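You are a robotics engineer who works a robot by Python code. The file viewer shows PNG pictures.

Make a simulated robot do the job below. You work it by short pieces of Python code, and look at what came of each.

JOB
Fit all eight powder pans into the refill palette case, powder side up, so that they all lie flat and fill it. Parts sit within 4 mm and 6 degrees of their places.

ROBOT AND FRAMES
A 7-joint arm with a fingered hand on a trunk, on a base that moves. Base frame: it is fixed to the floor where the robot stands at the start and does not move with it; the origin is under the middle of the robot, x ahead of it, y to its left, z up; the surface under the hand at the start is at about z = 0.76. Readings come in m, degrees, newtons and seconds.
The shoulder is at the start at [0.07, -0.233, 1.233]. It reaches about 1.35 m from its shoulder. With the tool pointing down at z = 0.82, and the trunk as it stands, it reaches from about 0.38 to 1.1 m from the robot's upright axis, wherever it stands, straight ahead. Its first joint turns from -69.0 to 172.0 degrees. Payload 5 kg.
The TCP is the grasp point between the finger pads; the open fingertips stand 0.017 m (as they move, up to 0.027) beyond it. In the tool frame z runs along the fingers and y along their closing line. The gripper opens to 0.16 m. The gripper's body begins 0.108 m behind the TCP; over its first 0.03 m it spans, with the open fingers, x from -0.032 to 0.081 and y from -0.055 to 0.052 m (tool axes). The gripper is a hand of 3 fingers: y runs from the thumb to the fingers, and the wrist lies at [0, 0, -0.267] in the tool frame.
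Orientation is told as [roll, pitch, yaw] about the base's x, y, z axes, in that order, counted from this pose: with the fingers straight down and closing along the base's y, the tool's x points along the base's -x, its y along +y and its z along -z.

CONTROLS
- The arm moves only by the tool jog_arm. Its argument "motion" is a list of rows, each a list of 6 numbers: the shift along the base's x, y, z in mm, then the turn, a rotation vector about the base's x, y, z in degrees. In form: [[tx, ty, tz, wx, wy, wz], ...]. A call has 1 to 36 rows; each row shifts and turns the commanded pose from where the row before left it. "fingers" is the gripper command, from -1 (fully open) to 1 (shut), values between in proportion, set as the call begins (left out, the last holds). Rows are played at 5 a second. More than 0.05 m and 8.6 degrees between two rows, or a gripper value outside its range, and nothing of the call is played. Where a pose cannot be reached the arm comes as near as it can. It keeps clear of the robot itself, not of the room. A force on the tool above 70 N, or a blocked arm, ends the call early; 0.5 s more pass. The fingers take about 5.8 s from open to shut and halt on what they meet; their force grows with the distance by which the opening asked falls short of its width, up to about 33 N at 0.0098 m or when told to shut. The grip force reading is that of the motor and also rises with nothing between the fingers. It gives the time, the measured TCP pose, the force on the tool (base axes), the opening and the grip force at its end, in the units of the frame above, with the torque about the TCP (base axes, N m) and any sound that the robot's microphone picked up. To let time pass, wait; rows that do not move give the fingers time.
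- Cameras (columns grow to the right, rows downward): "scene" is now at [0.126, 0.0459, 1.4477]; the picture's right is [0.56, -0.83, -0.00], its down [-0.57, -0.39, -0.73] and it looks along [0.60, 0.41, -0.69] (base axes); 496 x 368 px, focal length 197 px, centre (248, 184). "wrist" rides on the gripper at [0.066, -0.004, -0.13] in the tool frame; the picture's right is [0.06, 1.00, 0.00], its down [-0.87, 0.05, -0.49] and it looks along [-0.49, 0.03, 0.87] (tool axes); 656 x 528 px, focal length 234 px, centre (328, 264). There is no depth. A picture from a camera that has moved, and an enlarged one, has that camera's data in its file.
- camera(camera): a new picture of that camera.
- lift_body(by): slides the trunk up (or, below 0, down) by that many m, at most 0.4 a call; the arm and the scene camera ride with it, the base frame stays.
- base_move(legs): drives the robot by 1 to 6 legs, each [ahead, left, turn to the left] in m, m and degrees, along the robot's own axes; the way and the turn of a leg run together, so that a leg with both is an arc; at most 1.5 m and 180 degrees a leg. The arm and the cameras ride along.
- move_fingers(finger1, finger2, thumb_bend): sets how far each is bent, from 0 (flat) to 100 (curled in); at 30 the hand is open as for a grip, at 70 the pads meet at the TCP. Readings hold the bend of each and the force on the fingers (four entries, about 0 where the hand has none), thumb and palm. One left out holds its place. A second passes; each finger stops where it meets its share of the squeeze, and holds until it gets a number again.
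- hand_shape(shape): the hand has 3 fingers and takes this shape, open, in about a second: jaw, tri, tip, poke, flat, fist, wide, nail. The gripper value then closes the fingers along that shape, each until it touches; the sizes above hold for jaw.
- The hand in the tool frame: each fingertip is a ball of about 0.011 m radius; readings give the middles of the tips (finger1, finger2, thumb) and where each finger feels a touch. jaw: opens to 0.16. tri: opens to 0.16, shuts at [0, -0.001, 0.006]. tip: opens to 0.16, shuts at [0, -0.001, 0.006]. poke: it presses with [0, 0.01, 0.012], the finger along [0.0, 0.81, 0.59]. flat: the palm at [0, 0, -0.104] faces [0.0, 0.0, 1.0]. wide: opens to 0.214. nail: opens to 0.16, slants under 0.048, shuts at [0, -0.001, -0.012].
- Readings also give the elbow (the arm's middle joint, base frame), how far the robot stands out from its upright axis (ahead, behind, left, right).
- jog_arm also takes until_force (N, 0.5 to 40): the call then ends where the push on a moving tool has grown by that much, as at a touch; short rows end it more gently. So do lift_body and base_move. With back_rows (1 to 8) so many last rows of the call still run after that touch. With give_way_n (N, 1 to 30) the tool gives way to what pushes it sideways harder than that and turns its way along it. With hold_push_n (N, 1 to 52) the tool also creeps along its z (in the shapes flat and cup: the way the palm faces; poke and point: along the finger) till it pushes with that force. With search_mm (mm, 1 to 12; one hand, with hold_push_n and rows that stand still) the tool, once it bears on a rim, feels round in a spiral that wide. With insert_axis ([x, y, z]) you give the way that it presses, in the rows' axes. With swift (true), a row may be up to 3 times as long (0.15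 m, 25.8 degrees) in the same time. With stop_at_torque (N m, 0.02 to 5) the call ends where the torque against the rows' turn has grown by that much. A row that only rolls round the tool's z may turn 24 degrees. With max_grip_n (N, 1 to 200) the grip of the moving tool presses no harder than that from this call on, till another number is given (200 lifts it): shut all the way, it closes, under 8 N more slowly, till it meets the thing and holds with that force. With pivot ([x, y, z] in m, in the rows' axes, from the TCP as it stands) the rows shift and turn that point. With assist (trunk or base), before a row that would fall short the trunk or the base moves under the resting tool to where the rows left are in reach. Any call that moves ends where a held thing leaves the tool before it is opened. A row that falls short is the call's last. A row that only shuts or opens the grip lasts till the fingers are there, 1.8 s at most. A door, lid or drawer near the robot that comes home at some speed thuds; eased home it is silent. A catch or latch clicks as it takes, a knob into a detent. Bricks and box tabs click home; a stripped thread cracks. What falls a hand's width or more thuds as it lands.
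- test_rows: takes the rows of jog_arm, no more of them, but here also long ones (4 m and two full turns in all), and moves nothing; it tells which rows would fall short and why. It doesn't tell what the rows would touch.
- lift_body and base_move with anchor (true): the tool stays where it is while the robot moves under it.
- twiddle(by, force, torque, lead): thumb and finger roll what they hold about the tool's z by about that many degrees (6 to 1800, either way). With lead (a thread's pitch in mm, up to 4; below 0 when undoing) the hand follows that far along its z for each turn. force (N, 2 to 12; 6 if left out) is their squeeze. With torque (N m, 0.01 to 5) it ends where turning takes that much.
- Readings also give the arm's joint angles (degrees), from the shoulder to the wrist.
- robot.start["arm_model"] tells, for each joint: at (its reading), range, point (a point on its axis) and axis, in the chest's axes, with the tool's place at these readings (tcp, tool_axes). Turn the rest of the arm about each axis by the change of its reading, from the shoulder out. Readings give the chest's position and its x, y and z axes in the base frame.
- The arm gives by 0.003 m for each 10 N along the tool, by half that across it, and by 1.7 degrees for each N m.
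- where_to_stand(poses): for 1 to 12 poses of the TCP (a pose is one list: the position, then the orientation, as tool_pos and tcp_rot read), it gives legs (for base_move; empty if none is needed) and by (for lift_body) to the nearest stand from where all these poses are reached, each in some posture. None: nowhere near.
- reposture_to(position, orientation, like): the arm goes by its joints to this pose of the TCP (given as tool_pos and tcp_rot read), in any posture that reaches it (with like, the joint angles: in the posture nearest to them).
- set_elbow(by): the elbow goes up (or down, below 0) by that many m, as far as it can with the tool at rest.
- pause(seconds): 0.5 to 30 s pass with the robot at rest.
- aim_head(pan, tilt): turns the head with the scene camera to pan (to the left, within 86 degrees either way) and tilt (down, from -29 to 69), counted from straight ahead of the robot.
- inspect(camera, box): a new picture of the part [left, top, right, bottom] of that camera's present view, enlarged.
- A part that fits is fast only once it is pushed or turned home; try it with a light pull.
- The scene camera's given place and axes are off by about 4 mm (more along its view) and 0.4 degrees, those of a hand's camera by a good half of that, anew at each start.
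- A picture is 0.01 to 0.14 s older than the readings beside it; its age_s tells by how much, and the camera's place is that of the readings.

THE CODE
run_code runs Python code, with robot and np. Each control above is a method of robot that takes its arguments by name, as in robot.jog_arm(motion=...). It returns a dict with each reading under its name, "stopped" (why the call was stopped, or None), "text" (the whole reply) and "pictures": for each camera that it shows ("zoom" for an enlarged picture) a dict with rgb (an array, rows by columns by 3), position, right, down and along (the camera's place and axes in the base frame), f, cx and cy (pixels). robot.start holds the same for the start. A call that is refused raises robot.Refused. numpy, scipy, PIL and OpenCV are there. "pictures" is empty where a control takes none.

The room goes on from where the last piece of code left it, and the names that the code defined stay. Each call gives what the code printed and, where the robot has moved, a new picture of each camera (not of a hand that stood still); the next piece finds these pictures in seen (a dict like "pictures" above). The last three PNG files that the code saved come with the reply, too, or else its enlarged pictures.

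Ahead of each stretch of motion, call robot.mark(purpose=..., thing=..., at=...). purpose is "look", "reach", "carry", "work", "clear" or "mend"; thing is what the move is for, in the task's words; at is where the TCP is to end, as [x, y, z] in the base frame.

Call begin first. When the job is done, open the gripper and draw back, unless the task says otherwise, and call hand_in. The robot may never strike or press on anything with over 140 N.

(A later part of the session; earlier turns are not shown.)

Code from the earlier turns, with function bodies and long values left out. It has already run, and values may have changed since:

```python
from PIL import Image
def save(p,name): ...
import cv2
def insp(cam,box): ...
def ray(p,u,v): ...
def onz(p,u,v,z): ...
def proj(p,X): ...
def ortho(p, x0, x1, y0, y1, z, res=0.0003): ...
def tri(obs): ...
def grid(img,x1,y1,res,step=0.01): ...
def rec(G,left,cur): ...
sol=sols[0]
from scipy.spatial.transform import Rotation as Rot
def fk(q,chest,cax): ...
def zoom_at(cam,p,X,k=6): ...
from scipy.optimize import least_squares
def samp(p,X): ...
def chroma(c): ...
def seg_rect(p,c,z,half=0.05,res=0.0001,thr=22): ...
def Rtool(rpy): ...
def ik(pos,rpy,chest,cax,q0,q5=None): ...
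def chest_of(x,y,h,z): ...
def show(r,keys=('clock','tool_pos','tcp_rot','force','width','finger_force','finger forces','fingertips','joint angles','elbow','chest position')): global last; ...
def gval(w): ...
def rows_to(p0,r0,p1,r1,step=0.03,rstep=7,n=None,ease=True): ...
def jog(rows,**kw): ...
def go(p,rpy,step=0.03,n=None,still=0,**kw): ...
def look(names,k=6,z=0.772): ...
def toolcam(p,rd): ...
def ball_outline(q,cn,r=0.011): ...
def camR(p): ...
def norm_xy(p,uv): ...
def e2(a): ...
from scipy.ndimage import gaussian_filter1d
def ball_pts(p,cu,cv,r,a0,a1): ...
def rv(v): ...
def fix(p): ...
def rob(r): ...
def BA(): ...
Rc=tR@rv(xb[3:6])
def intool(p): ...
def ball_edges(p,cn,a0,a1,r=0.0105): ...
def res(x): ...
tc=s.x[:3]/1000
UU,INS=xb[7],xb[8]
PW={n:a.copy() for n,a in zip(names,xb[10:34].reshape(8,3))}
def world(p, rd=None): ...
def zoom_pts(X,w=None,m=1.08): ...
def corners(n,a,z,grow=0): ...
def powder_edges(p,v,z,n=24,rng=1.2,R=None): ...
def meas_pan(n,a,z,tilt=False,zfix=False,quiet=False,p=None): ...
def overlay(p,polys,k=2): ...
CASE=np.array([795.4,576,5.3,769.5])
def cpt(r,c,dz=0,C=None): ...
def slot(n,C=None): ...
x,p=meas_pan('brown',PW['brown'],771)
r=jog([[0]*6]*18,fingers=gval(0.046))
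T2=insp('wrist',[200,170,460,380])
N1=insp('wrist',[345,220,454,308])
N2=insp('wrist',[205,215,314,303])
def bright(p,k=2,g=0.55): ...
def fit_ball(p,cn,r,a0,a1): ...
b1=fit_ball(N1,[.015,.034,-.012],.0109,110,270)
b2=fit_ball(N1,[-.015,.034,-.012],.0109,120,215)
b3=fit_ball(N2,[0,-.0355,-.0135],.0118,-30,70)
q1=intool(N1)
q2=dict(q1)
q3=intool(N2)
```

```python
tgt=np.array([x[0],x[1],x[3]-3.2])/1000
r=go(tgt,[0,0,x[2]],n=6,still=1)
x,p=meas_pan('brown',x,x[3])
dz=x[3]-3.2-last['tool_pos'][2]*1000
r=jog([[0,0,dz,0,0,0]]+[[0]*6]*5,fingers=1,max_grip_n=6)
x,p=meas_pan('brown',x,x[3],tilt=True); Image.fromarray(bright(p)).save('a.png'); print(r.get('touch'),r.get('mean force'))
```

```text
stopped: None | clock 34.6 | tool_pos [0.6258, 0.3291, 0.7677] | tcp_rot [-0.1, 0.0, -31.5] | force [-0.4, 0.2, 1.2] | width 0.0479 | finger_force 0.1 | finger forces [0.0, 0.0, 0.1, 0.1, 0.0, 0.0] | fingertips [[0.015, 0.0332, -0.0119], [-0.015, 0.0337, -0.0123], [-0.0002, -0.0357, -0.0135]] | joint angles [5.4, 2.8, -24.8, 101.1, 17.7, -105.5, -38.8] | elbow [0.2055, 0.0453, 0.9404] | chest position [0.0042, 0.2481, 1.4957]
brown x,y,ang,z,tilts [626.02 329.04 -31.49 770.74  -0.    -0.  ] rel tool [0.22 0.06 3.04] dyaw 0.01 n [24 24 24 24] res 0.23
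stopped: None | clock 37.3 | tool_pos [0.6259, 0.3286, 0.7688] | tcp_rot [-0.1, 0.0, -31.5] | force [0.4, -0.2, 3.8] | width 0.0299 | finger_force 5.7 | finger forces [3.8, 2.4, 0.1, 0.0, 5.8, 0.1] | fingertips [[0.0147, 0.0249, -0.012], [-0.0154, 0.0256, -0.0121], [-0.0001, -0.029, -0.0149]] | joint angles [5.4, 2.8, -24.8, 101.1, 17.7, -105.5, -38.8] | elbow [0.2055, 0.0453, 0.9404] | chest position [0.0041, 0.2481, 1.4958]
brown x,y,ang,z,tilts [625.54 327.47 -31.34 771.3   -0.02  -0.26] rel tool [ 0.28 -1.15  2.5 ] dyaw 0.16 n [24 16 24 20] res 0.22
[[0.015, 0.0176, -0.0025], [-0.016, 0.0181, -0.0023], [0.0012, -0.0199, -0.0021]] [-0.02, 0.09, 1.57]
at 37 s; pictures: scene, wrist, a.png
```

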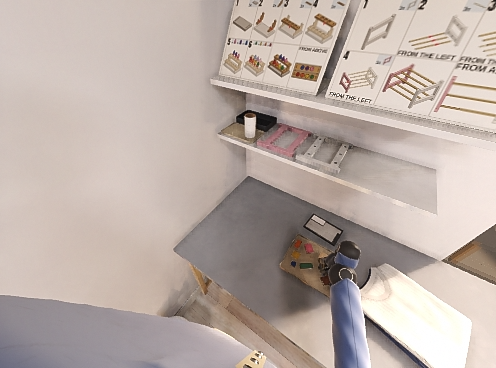

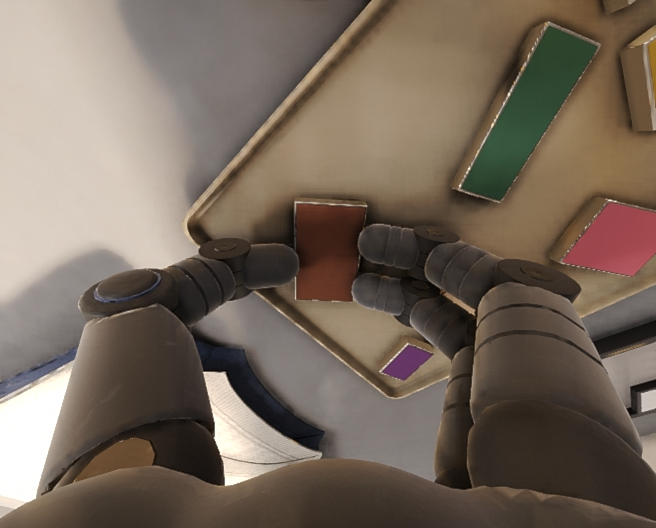

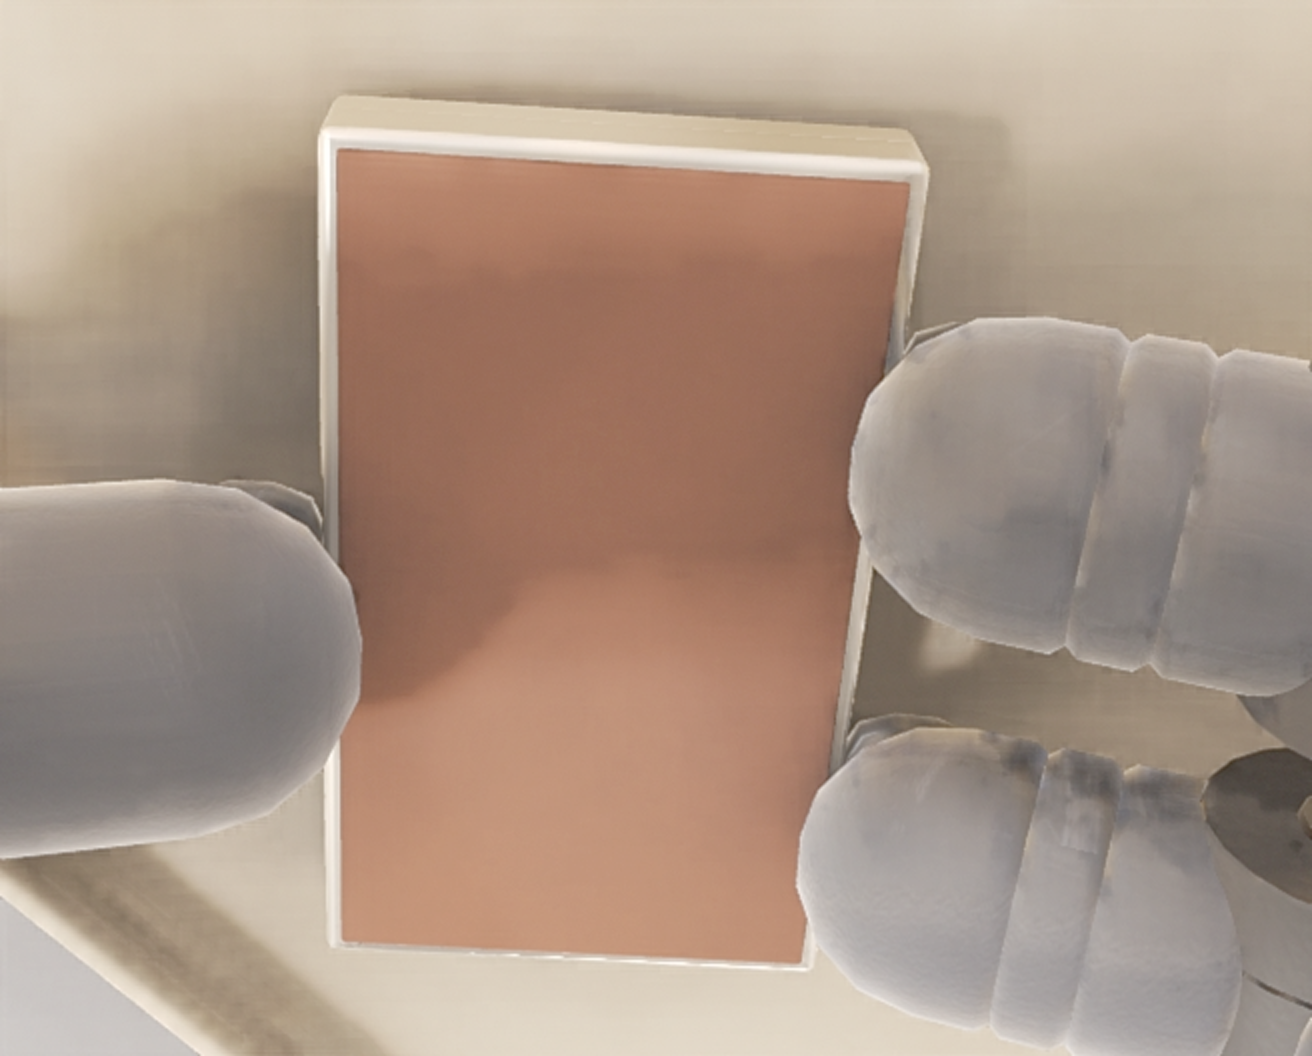

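```python
robot.mark(purpose='carry',thing='brown powder pan',at=[*(slot('brown')[:2]/1000).tolist(),0.772])
r=jog([[0,0,d,0,0,0] for d in (1.5,2,3,3)])
x,p=meas_pan('brown',x,last['tool_pos'][2]*1000+2 if r['stopped'] is None else 771,tilt=True); Image.fromarray(bright(p)).save('a.png'); print(r.get('touch'),r.get('mean force'))
```

```text
stopped: None | clock 38.4 | tool_pos [0.6269, 0.3296, 0.7777] | tcp_rot [0.0, 0.0, -31.5] | force [-0.1, -0.4, -0.4] | width 0.0295 | finger_force 5.7 | finger forces [3.0, 2.0, 0.0, 0.0, 4.8, 0.0] | fingertips [[0.0146, 0.0237, -0.0121], [-0.0143, 0.0241, -0.0121], [0.0005, -0.0277, -0.0122]] | joint angles [5.7, 3.0, -25.0, 101.9, 17.6, -106.4, -38.5] | elbow [0.2102, 0.0446, 0.9418] | chest position [0.0043, 0.2482, 1.4957]
brown x,y,ang,z,tilts [626.34 328.3  -31.36 780.27   0.22  -0.4 ] rel tool [ 0.2  -1.4   2.57] dyaw 0.14 n [24 16 24 20] res 0.15
[[0.0144, 0.0174, -0.0017], [-0.0164, 0.0182, -0.0022], [0.0022, -0.0208, -0.0021]] None
at 38 s; pictures: scene, wrist, a.png
```

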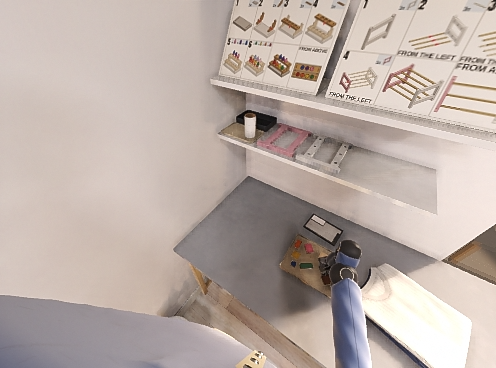

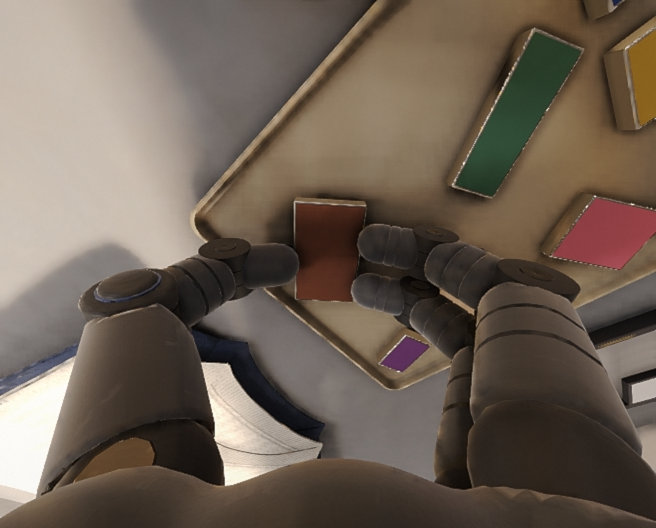

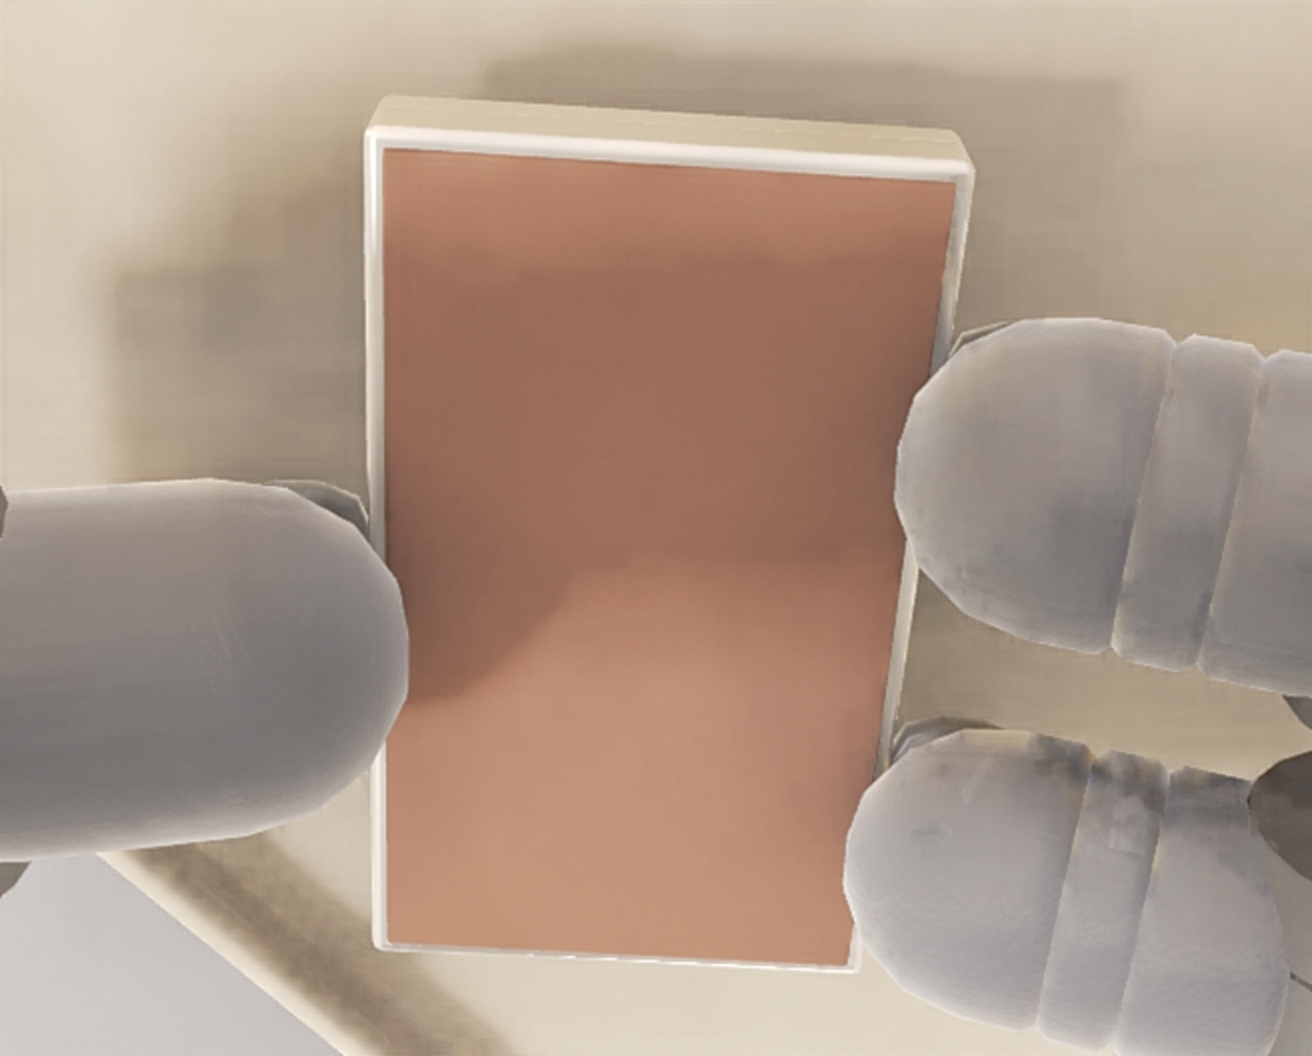

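```python
def arc(p1,yaw1,ztop,n=None,rp=(0,0),lead=0.0,tail=0.0):
    p0=np.array(last['tool_pos']);r0=last['tcp_rot'];p1=np.array(p1,float)
    dy=yaw1-r0[2];D=np.linalg.norm(p1[:2]-p0[:2])
    if n is None: n=int(min(33,max(8,np.ceil(max(D/0.034,abs(dy)/8.0)*1.5/(1-lead-tail)))))
    s=np.linspace(0,1,n+1);sm=lambda t:(lambda u:3*u*u-2*u**3)(np.clip(t,0,1))
    h=sm((s-lead)/(1-lead-tail))
    P=p0+(p1-p0)*h[:,None]
    P[:,2]=p0[2]+(ztop-p0[2])*sm(s/0.25)+(p1[2]-ztop)*sm((s-0.7)/0.3)
    Rs=[Rtool([r0[0]+(rp[0]-r0[0])*a,r0[1]+(rp[1]-r0[1])*a,r0[2]+dy*a]) for a in h]
    return [[*((P[i+1]-P[i])*1000),*Rot.from_matrix(Rs[i+1]@Rs[i].T).as_rotvec(degrees=True)] for i in range(n)]
def held_rel(x): return rv([0,0,-last['tcp_rot'][2]])@(x[[0,1,3]]-np.array(last['tool_pos'])*1000),x[2]-last['tcp_rot'][2]
def held_guess(H):
    c=np.array(last['tool_pos'])*1000+rv([0,0,last['tcp_rot'][2]])@H[0];return np.array([c[0],c[1],last['tcp_rot'][2]+H[1],c[2]])
H=held_rel(x)
yaw=CASE[2]-H[1]
tgt=(slot('brown')+[0,0,18]-rv([0,0,yaw])@H[0])/1000
r=jog(arc(tgt,yaw,0.797)+[[0]*6])
g=held_guess(H);x,p=meas_pan('brown',g,g[3],tilt=True)
def case_polys(C=None,e=0.3,wall=8.5):
    u=UU
    cav=[(-e,-e),(5*u+e,-e),(5*u+e,6*u-e),(8*u+e,6*u-e),(8*u+e,13*u+e),(6*u-e,13*u+e),(6*u-e,12*u+e),(-e,12*u+e)]
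    out=[(-wall,-wall),(8*u+wall,-wall),(8*u+wall,13*u+wall),(-wall,13*u+wall)]
    return np.array([cpt(*a,0,C) for a in cav])/1000,np.array([cpt(*a,0,C) for a in out])/1000
cav,out=case_polys()
K1=zoom_pts(out); Image.fromarray(overlay(K1,[(cav,(0,255,0)),(out,(0,255,0))])).save('a.png')
K2=zoom_pts(np.array([cpt(a,b) for a in(-15,80) for b in(-15,60)])/1000); Image.fromarray(overlay(K2,[(cav,(0,255,0)),(out,(0,255,0))])).save('b.png')
```

```text
stopped: None | clock 41.1 | tool_pos [0.7945, 0.5194, 0.7955] | tcp_rot [-0.1, -0.1, -1.1] | force [-0.5, -0.1, -0.1] | width 0.0295 | finger_force 5.7 | finger forces [2.8, 1.9, 0.0, 0.1, 4.7, 0.0] | fingertips [[0.0146, 0.0237, -0.0121], [-0.0143, 0.0241, -0.0121], [-0.0001, -0.0294, -0.0135]] | joint angles [27.6, -11.1, -21.9, 69.0, 3.5, -98.4, -55.7] | elbow [0.371, 0.2165, 1.026] | chest position [0.0062, 0.2497, 1.4959]
brown x,y,ang,z,tilts [794.83 517.99  -0.88 797.74   0.26  -0.59] rel tool [ 0.36 -1.4   2.24] dyaw 0.22 n [24 17 24 20] res 0.26
at 41 s; pictures: scene, wrist, a.png, b.png
```

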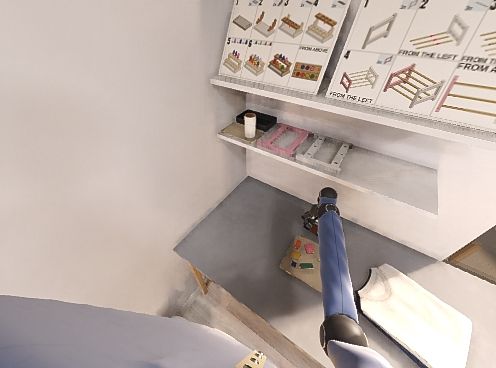

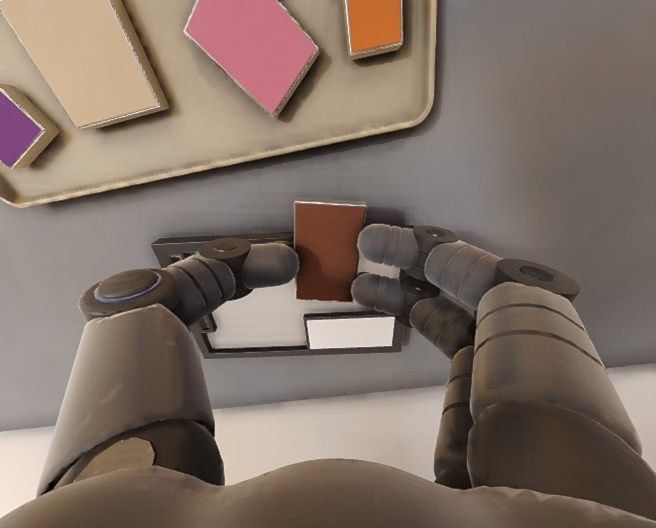

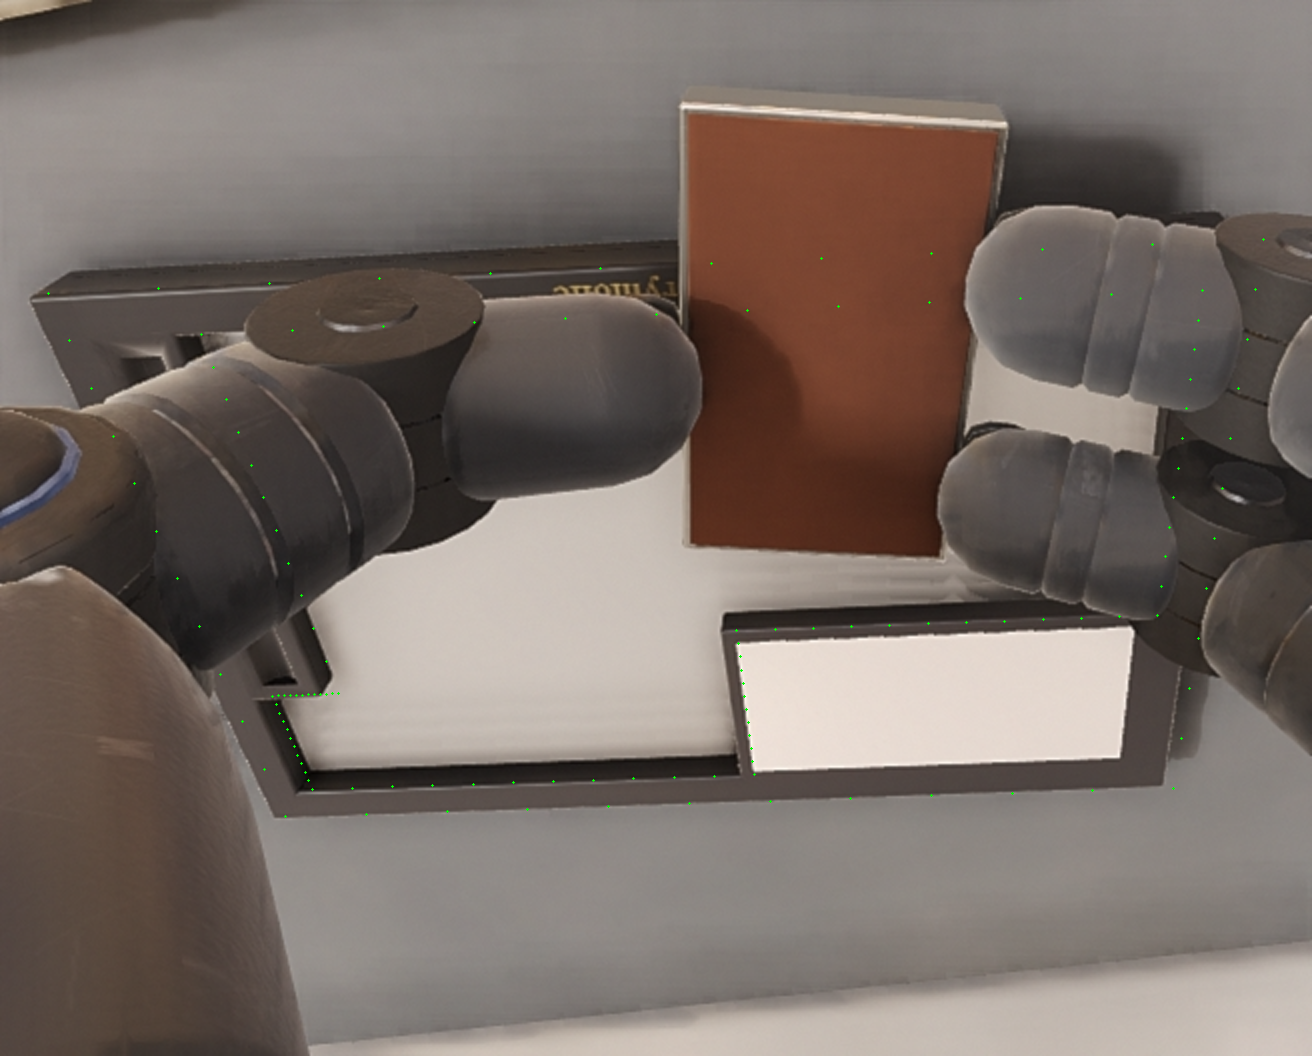

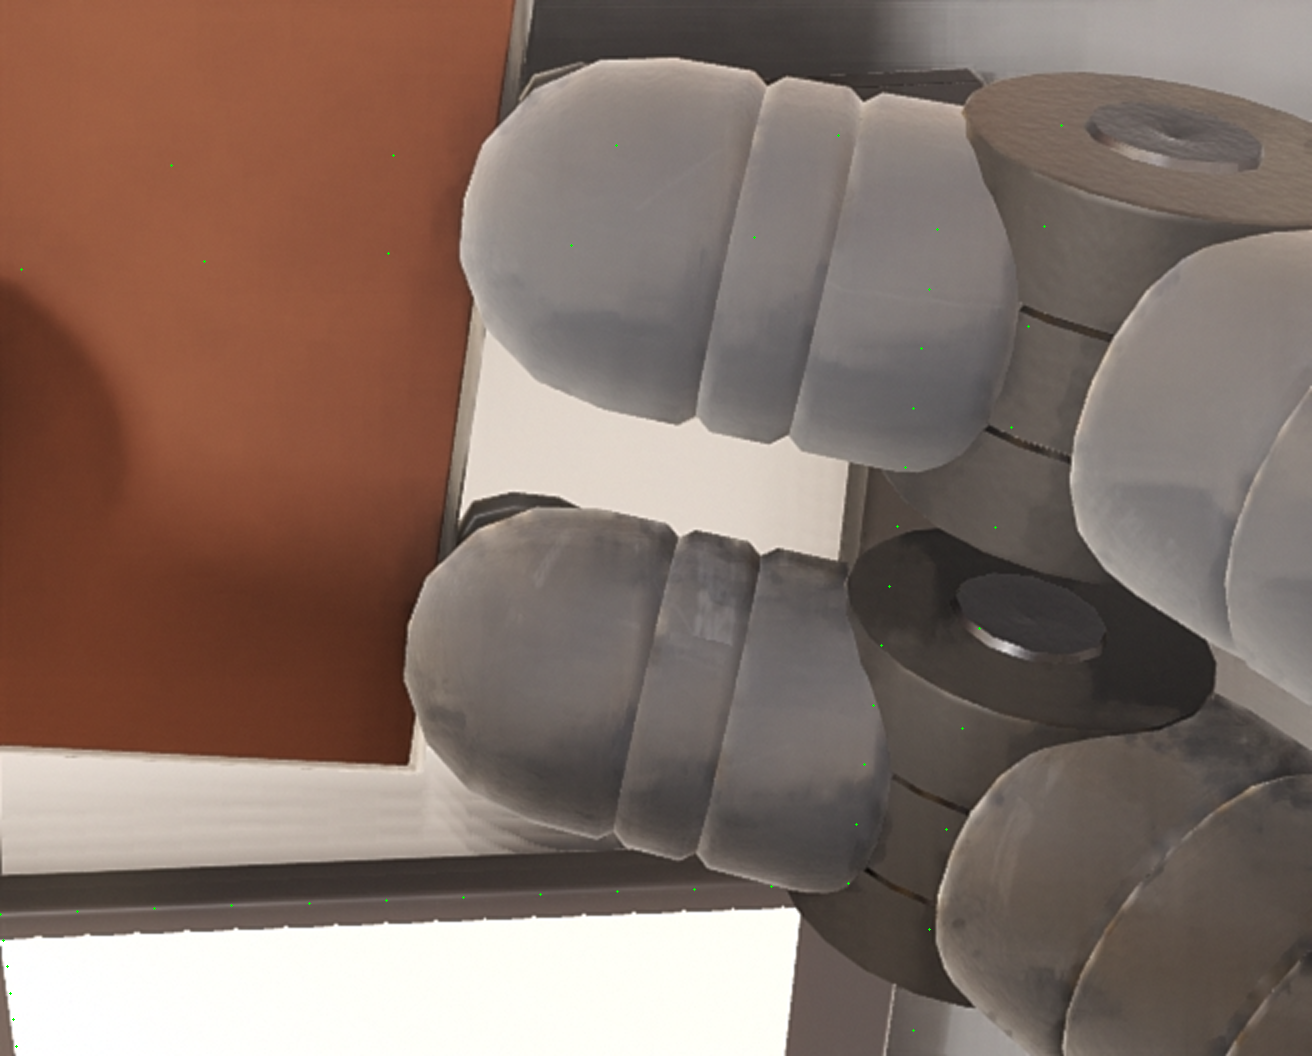

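```python
print(tgt,yaw);print(r['text'])
print(robot.test_rows(motion=[[float(a) for a in b] for b in rows_to(last['tool_pos'],last['tcp_rot'],tgt,[0,0,yaw],n=5)])['text'])
```

```text
[0.8296 0.5608 0.7849] 5.1561015798573555
clock: 41.1
tool_pos: [0.7945, 0.5194, 0.7955]
tcp_rot: [-0.1, -0.1, -1.1]
force: [-0.5, -0.1, -0.1]
wrist_torque: [0.02, -0.02, -0.01]
width: 0.0295
finger_force: 5.7
shape: nail
bend: [68.0, 68.0, 52.0]
finger forces: [2.8, 1.9, 0.0, 0.1, 4.7, 0.0]
fingertips: [[0.0146, 0.0237, -0.0121], [-0.0143, 0.0241, -0.0121], [-0.0001, -0.0294, -0.0135]]
touch: [[0.0136, 0.0181, -0.0017], [-0.0162, 0.0179, -0.0023], [0.0008, -0.0208, -0.0023]]
joint angles: [27.6, -11.1, -21.9, 69.0, 3.5, -98.4, -55.7]
elbow: [0.371, 0.2165, 1.026]
out of reach, approached as far as the arm can: row 11 (row 11: the arm would meet the robot's body; short by 0.017 m and 2.0 degrees)
joints allow a turn about the tool's z of: [140.0, 0.0]
trunk travel left (down, up): [-0.887, 0.053]
robot x, y, heading: [0.0008, 0.2518, 12.0]
stands out: [0.887, 0.28, 0.28, 0.316]
chest position: [0.0062, 0.2497, 1.4959]
chest axes: [[0.9772, 0.2123, -0.0041], [-0.2123, 0.9772, 0.0011], [0.0042, -0.0002, 1.0]]
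head pan, tilt: [34.3, 43.2]
would fall short: row 1, 2, 3, 4, 5 (row 1: the arm would meet the robot's body; short by 0.008 m and 1.0 degrees; another posture of the arm reaches the last pose; with assist the robot looks for a place from which the rows are in reach)
fingertips at the last pose, as now bent (base frame): [[0.813, 0.584, 0.798], [0.842, 0.587, 0.798], [0.832, 0.533, 0.799]]
at 41 s; pictures: scene, wrist
```

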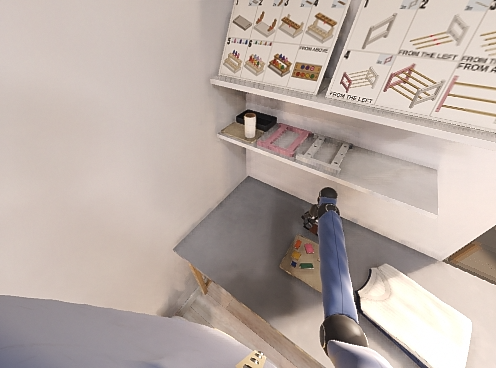

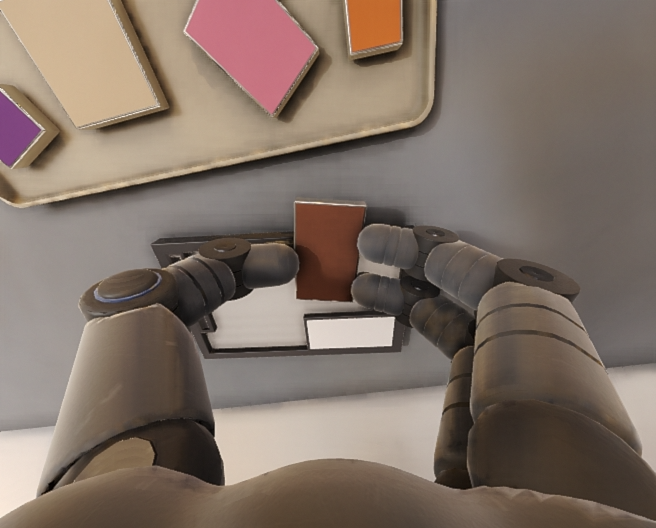

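```python
poses=[('brownP',(.83,.561,.77),5),('green',(.607,.436,.80),-43),('green',(.607,.436,.768),-43),('greenP',(.815,.505,.77),-85),('yellow',(.613,.505,.80),12),('yellow',(.613,.505,.768),12),('yellowP',(.847,.52,.77),5),('orange',(.67,.535,.77),12),('orangeP',(.90,.44,.77),-85),('blue',(.567,.485,.80),16),('blue',(.567,.485,.768),-74),('pink',(.694,.48,.77),50),('purple',(.737,.338,.77),-56),('beige',(.704,.398,.77),14)]
for turn,back in ((20,0),(26,0.0),(26,0.03)):
    h=12+turn;b=np.array([0.005,0.25])-back*e2(12)
    c,ca=chest_of(*b,h,1.496);print(turn,back)
    rows=[];pp,rr=np.array(last['tool_pos']),last['tcp_rot']
    for n,t,yw in poses:
        q,e=ik(np.array(t),[0,0,yw],c,ca,np.array([20,0,-20,90,8,-100,0.]),8)
        print('  ',n,q.round(0),round(e,2))
        t2=rv([0,0,-turn])@(np.array(t)-[*b,0])+[0.005,0.25,0]
        rows+=rows_to(pp,rr,t2,[0,0,yw-turn],n=1);pp,rr=t2,[0,0,yw-turn]
    try: print(robot.test_rows(motion=[[float(a) for a in b] for b in rows[:10]])['text'])
    except robot.Refused as ex: print(ex)
```

```text
20 0
   brownP [ 26.  -2.  -6.  70.   8. -97. -65.] 0.0
   green [   1.    2.  -11.  108.    8. -109.  -12.] 0.0
   green [   0.    2.  -11.  105.    8. -105.  -12.] 0.0
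   greenP [  21.   -0.   -3.   78.    8. -100.   22.] 0.0
   yellow [   6.    1.  -15.  102.    8. -108.  -62.] 0.0
   yellow [   5.    1.  -15.   99.    8. -105.  -63.] 0.0
   yellowP [ 25.  -0.  -3.  72.   8. -98. -68.] 0.0
   orange [  11.   -1.  -13.   92.    8. -103.  -65.] 0.0
   orangeP [ 26.   3.   3.  71.   8. -97.  15.] 0.0
   blue [   2.    2.  -17.  107.    8. -109.  -64.] 0.0
   blue [   1.    2.  -17.  104.    8. -105.   25.] 0.0
   pink [  10.    0.   -8.   94.    8. -104. -108.] 0.0
   purple [   6.    2.    5.   98.    8. -105.  -15.] 0.0
   beige [   6.    2.   -2.   99.    8. -105.  -78.] 0.0
every row is in reach
fingertips at the last pose, as now bent (base frame): [[0.6, 0.305, 0.813], [0.63, 0.302, 0.813], [0.612, 0.251, 0.814]]
26 0.0
   brownP [ 23.   1.   0.  75.   8. -98. -65.] 0.0
   green [  -2.    3.   -4.  110.    8. -109.  -12.] 0.0
   green [  -2.    2.   -4.  108.    8. -105.  -13.] 0.0
   greenP [  19.    2.    3.   82.    8. -101.   22.] 0.0
   yellow [   4.    2.   -9.  105.    8. -109.  -62.] 0.0
   yellow [   3.    2.   -9.  102.    8. -105.  -63.] 0.0
   yellowP [ 22.   3.   3.  76.   8. -99. -69.] 0.0
   orange [   9.    1.   -7.   95.    8. -104.  -65.] 0.0
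   orangeP [ 23.   5.  10.  75.   8. -99.  14.] 0.0
   blue [  -1.    3.  -11.  110.    8. -109.  -64.] 0.0
   blue [  -2.    2.  -11.  107.    8. -105.   25.] 0.0
   pink [   7.    2.   -2.   97.    8. -104. -108.] 0.0
   purple [   3.    3.   12.  101.    8. -105.  -16.] 0.0
   beige [   3.    2.    5.  101.    8. -105.  -79.] 0.0
every row is in reach
fingertips at the last pose, as now bent (base frame): [[0.603, 0.242, 0.813], [0.632, 0.237, 0.813], [0.608, 0.187, 0.814]]
26 0.03
   brownP [ 27.   2.   1.  70.   8. -97. -67.] 0.0
   green [   1.    2.   -3.  108.    8. -109.  -14.] 0.0
   green [   0.    2.   -3.  105.    8. -105.  -14.] 0.0
   greenP [ 22.   3.   3.  77.   8. -99.  21.] 0.0
   yellow [   6.    2.   -8.  102.    8. -108.  -64.] 0.0
   yellow [   5.    1.   -7.   99.    8. -105.  -65.] 0.0
   yellowP [ 25.   3.   4.  71.   8. -97. -70.] 0.0
   orange [  12.    1.   -6.   92.    8. -103.  -66.] 0.0
   orangeP [ 26.   6.  10.  70.   8. -97.  13.] 0.0
   blue [   1.    2.   -9.  107.    8. -109.  -66.] 0.0
   blue [   1.    2.   -9.  104.    8. -105.   23.] 0.0
   pink [  10.    2.   -1.   94.    8. -104. -109.] 0.0
   purple [   6.    3.   12.   98.    8. -105.  -16.] 0.0
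   beige [   6.    3.    6.   98.    8. -105.  -80.] 0.0
every row is in reach
fingertips at the last pose, as now bent (base frame): [[0.632, 0.235, 0.813], [0.661, 0.229, 0.813], [0.637, 0.18, 0.814]]
at 41 s; pictures: scene, wrist
```

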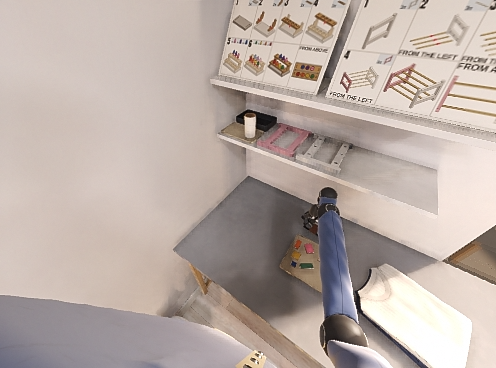

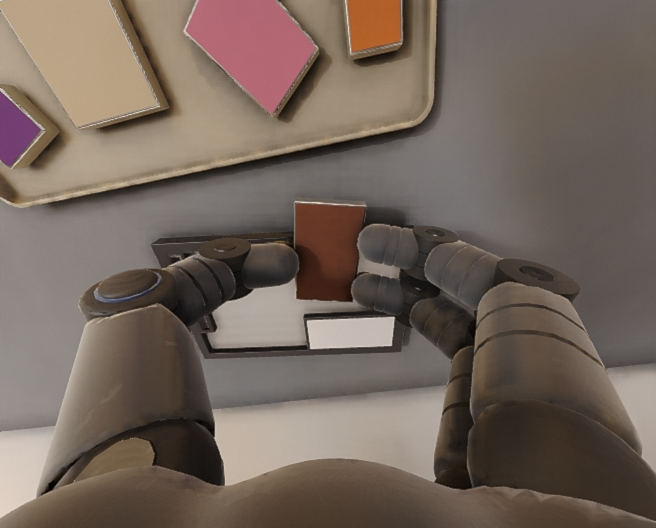

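```python
def case_tiles():
    w=world(robot.camera(camera='wrist')['pictures']['wrist']);o=[]
    for ra in ((-20,55),(50,120)):
        for cb in ((-18,55),(50,120),(115,190)):
            o.append(zoom_pts(np.array([cpt(a,b) for a in ra for b in cb])/1000,w,m=1.0))
    return o
KV=[case_tiles()]
r=robot.base_move(legs=[[0,0,22]],anchor=True); show(r); print(r['robot x, y, heading'])
if r['stopped'] is None:
    r=go(tgt+[0,-0.002,0],[0,0,yaw],n=6,still=1)
g=held_guess(H);x,p=meas_pan('brown',g,g[3],tilt=True)
KV.append(case_tiles())
def mosaic(tiles,dz=0,res=0.15,C=None,rr=(-22,122),cc=(-22,192)):
    C=CASE if C is None else C
    a=np.arange(rr[1],rr[0],-res);b=np.arange(cc[0],cc[1],res);A,B=np.meshgrid(a,b,indexing='ij')
    XY=C[:2]+A[...,None]*e2(C[2])+B[...,None]*e2(C[2]-90)
    X=np.concatenate([XY,np.full(A.shape+(1,),C[3]+dz)],-1)/1000
    im=np.zeros(A.shape+(3,),'uint8')
    for p in sorted(tiles,key=lambda p:p['f']):
        uv=proj(p,X).astype('float32')-.5;h,w=p['rgb'].shape[:2]
        m=(uv[...,0]>1)&(uv[...,0]<w-2)&(uv[...,1]>1)&(uv[...,1]<h-2)
        im[m]=cv2.remap(np.asarray(p['rgb']).astype('uint8'),uv[...,0],uv[...,1],cv2.INTER_CUBIC)[m]
    return (255*(im/255.)**0.7).astype('uint8')
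Image.fromarray(mosaic(KV[0])).save('a.png');Image.fromarray(mosaic(KV[1])).save('b.png')
```

```text
stopped: None | clock 44.9 | tool_pos [0.7951, 0.5198, 0.7959] | tcp_rot [-0.1, -0.1, -1.2] | force [-0.2, 0.6, 0.2] | width 0.0287 | finger_force 5.6 | finger forces [2.8, 1.7, 0.0, 0.0, 4.3, 0.0] | fingertips [[0.0151, 0.0238, -0.0107], [-0.0156, 0.0249, -0.0118], [0.0, -0.0284, -0.0135]] | joint angles [19.6, 1.1, -4.1, 84.2, 8.3, -103.7, -59.2] | elbow [0.3796, 0.2159, 0.98] | chest position [0.0075, 0.2502, 1.4966]
[0.0028, 0.2493, 34.3]
stopped: None | clock 46.7 | tool_pos [0.8298, 0.5592, 0.7847] | tcp_rot [-0.3, 0.2, 4.9] | force [0.3, 0.0, -0.6] | width 0.0287 | finger_force 6.6 | finger forces [2.9, 1.6, 0.1, 0.0, 4.4, 0.0] | fingertips [[0.0151, 0.0238, -0.0107], [-0.0156, 0.0249, -0.0118], [0.0, -0.0284, -0.0135]] | joint angles [24.8, -0.3, -3.3, 75.3, 5.1, -100.1, -62.7] | elbow [0.4101, 0.2531, 1.0031] | chest position [0.0078, 0.2507, 1.4966]
brown x,y,ang,z,tilts [830.27 558.07   5.08 786.73  -0.51   0.17] rel tool [ 0.38 -1.16  2.03] dyaw 0.18 n [24 16 24 20] res 0.27
at 47 s; pictures: scene, wrist, a.png, b.png
```

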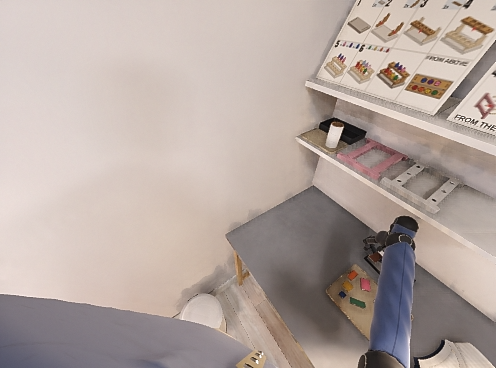

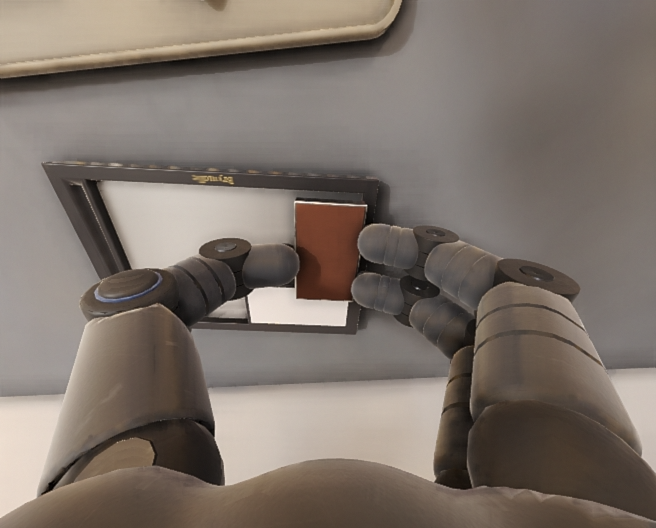

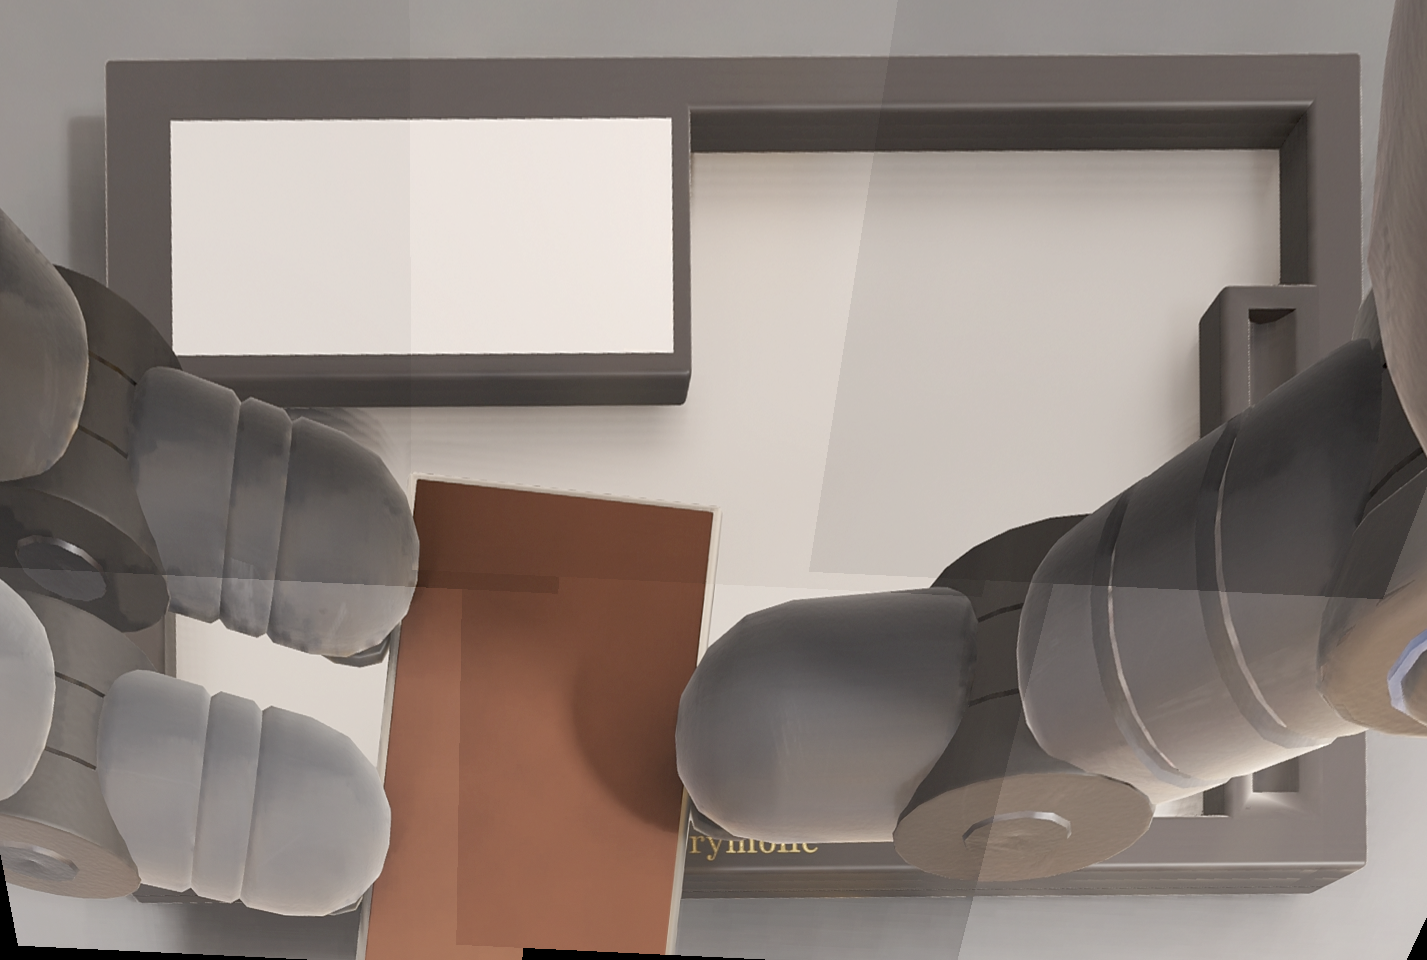

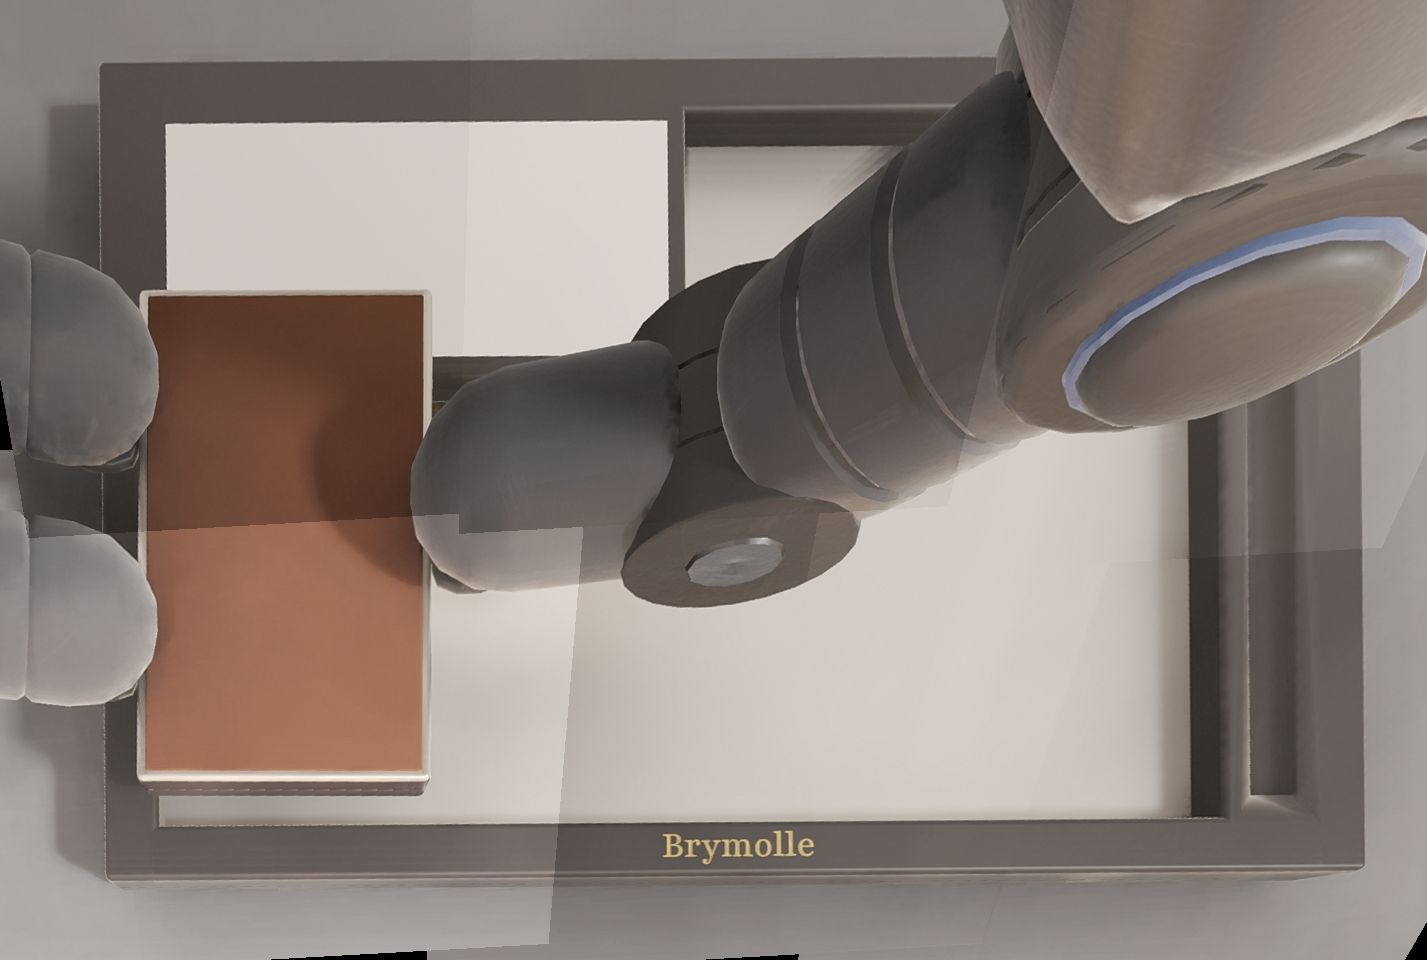

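```python
CM=np.array([0.5,7.5,5.5,2.0,2.0,2.0,2.0,0.15,0.5]) # e, wall, depth, mirror insets (near,far,left,right), bevel, e of the blocks
def case_edges(M):
    e,w,dp,m0,m1,m2,m3,bv,eb=M;u=UU
    # axis (0: r const, 1: c const), value, span, bright side sign, kind
    return [(0,8*u+w,(-6,13*u+6),1,'o'),(0,-w,(-6,13*u+6),-1,'o'),(1,-w,(-6,8*u+6),-1,'o'),(1,13*u+w,(-6,8*u+6),1,'o'),
     (0,-e,(3,12*u-6),1,'c'),(1,-e,(2,5*u-6),1,'c'),(0,5*u+eb,(3,6*u-3),-1,'c'),(1,6*u-eb,(5*u+2,8*u-7),1,'c'),(0,8*u+e,(6*u+3,13*u-5),-1,'c'),(1,13*u+e,(6*u+6,8*u-3),-1,'c'),(0,6*u-eb,(12*u+2,13*u-5),1,'c'),(1,12*u+eb,(4,6*u-3),-1,'c'),
     (0,5*u+m0,(4,6*u-4),1,'m'),(0,8*u-m1,(4,6*u-4),-1,'m'),(1,m2,(5*u+4,8*u-4),1,'m'),(1,6*u-m3,(5*u+4,8*u-4),-1,'m')]
def caseR(C): return rv([0,0,C[2]])@rv([C[4],C[5],0])@np.diag([1,-1,1])
def case_obs(tiles,C,M,rng,kinds):
    R=caseR(C);c0=C[[0,1,3]];o=R.T@(tiles[0]['position']*1000-c0);out=[]
    d=np.arange(-rng-0.6,rng+0.6,0.04)
    for k,(ax,val,sp,sg,kind) in enumerate(case_edges(M)):
        if kind not in kinds: continue
        facing=(o[ax]-val)*sg>0
        if kind=='o' and (o[ax]-val)*sg>-5: continue
        z=-M[2] if (kind=='c' and facing) else 0
        s=np.arange(sp[0],sp[1],1.5)
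        L=np.zeros((len(s),3,len(d),3));L[...,2]=z;L[...,ax]=val+sg*d;L[...,1-ax]=s[:,None,None]+np.array([-.6,0,.6])[None,:,None]
        X=(L@R.T+c0)/1000;done=np.zeros(len(s),bool)
        for p in sorted(tiles,key=lambda p:-p['f']):
            I=samp(p,X).mean(-1)
            for i in range(len(s)):
                if done[i] or np.isnan(I[i]).any(): continue
                done[i]=True
                g=gaussian_filter1d(I[i],3,axis=1,order=1)[:,15:-15];js=g.argmax(1);j=g.mean(0).argmax()+15
                if np.ptp(js)>4: continue
                a,b=I[i,:,j-14:j-8].mean(),I[i,:,j+8:j+14].mean()
                if b<a*(1.15 if kind=='o' else 1.4): continue
                out.append((k,z!=0,norm_xy(p,proj(p,X[i,1,j]))@camR(p).T))
    return np.array([a[0] for a in out]),np.array([a[1] for a in out]),np.array([a[2] for a in out]),tiles[0]['position']*1000
def case_res(ob,C,M):
    ks,bot,d,t=ob;R=caseR(C);o=R.T@(t-C[[0,1,3]]);dl=d@R;E=case_edges(M)
    X=o+dl*((-M[2]*bot-o[2])/dl[:,2])[:,None]
    ax=np.array([E[k][0] for k in ks]);val=np.array([E[k][1]-(E[k][3]*M[7] if (E[k][4]!='m' and not b) else 0) for k,b in zip(ks,bot)])
    return X[np.arange(len(ks)),ax]-val
def fit_case(tiles,C=None,kinds='ocm',quiet=False,ts=0.15):
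    C=np.r_[CASE[:4],0,0] if C is None else np.array(C);C0=C.copy()
    for rng in (4,2,0.6):
        ob=case_obs(tiles,C,CM,rng,kinds)
        s=least_squares(lambda C:np.r_[0.5*rob(case_res(ob,C,CM)/(0.2*rng)),C[4:]/ts,(C-C0)[:4]/5],C);C=s.x
    if not quiet: print('case',C.round(2),np.bincount(ob[0],minlength=16),np.median(np.abs(case_res(ob,C,CM))).round(3))
    return C,ob
CASE=np.array([795.4,574,5.5,771.5])
for it in range(2):
    F=[fit_case(t) for t in KV]
    M0=CM.copy()
    s=least_squares(lambda v:np.concatenate([0.5*rob(case_res(F[i][1],v[9+6*i:15+6*i],v[:9])/0.1) for i in range(2)]+[v[13:15]/.15,v[19:21]/.15,(v[:9]-M0)/1]),np.r_[CM,F[0][0],F[1][0]])
    CM=s.x[:9];print(CM.round(2),s.x[9:].round(2))
C,ob=fit_case(KV[1]);rs=case_res(ob,C,CM);print({int(k):float(np.median(rs[ob[0]==k]).round(2)) for k in set(ob[0])})
C_,ob=fit_case(KV[0]);rs=case_res(ob,C_,CM);print({int(k):float(np.median(rs[ob[0]==k]).round(2)) for k in set(ob[0])})
CASE=C[:4].copy()
def in_case(n,x,C):
    r,c,h,w=sol[n];L=caseR(C).T@(x[[0,1,3]]-C[[0,1,3]])-[(r+h/2)*UU,(c+w/2)*UU,0]
    return L,(x[2]-C[2]+45)%90-45
print(in_case('brown',x,C))
```

```text
case [794.85 574.03   5.24 771.88  -0.23   0.61] [122   0  12  36   5   3  36  19  26  12   4  11  44  48  21  21] 0.103
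case [793.83 574.12   5.71 771.91   0.01   0.25] [87  0 27 50 99  3  0 12  0  0  0 38 14 48 15 16] 0.08
[ 0.47  7.51  5.66  3.14  1.25  1.73  2.73 -0.31  0.59] [793.77 572.51   5.82 771.13   0.21  -0.04 793.43 573.74   5.77 771.37   0.08   0.02]
case [793.95 572.73   5.73 771.17   0.14   0.07] [122   0  12  35   4   7  36  19  57  11   4  11  48  48  20  21] 0.051
case [793.44 573.74   5.76 771.4    0.08   0.03] [88  0 26 50 99  3  0 12 22  0  0 40 13 48 14 15] 0.018
[ 0.29  7.46  5.86  3.48  1.22  1.69  2.84 -0.37  0.73] [793.74 572.43   5.85 771.07   0.22  -0.07 793.18 573.65   5.79 771.47   0.14  -0.07]
case [793.18 573.65   5.79 771.47   0.13  -0.07] [88  0 26 50 99  3  0 12 22  0  0 39 13 48 14 15] 0.02
{0: 0.02, 2: -0.03, 3: -0.03, 4: -0.01, 5: -0.64, 7: -0.03, 8: -0.0, 11: 0.01, 12: 0.04, 13: -0.01, 14: 0.12, 15: 0.02}
case [793.74 572.42   5.85 771.07   0.22  -0.07] [122   0  12  35   4   6  36  19  57  11   4  11  48  48  20  21] 0.024
{0: 0.0, 2: 0.03, 3: 0.0, 4: -0.47, 5: 0.11, 6: 0.01, 7: 0.15, 8: -0.0, 9: -0.02, 10: 0.07, 11: 0.01, 12: -0.02, 13: 0.03, 14: -0.04, 15: -0.03}
(array([ 2.4935, -0.5117, 15.253 ]), np.float64(-0.705300787932515))
at 47 s; pictures: none, as the robot has not moved
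```

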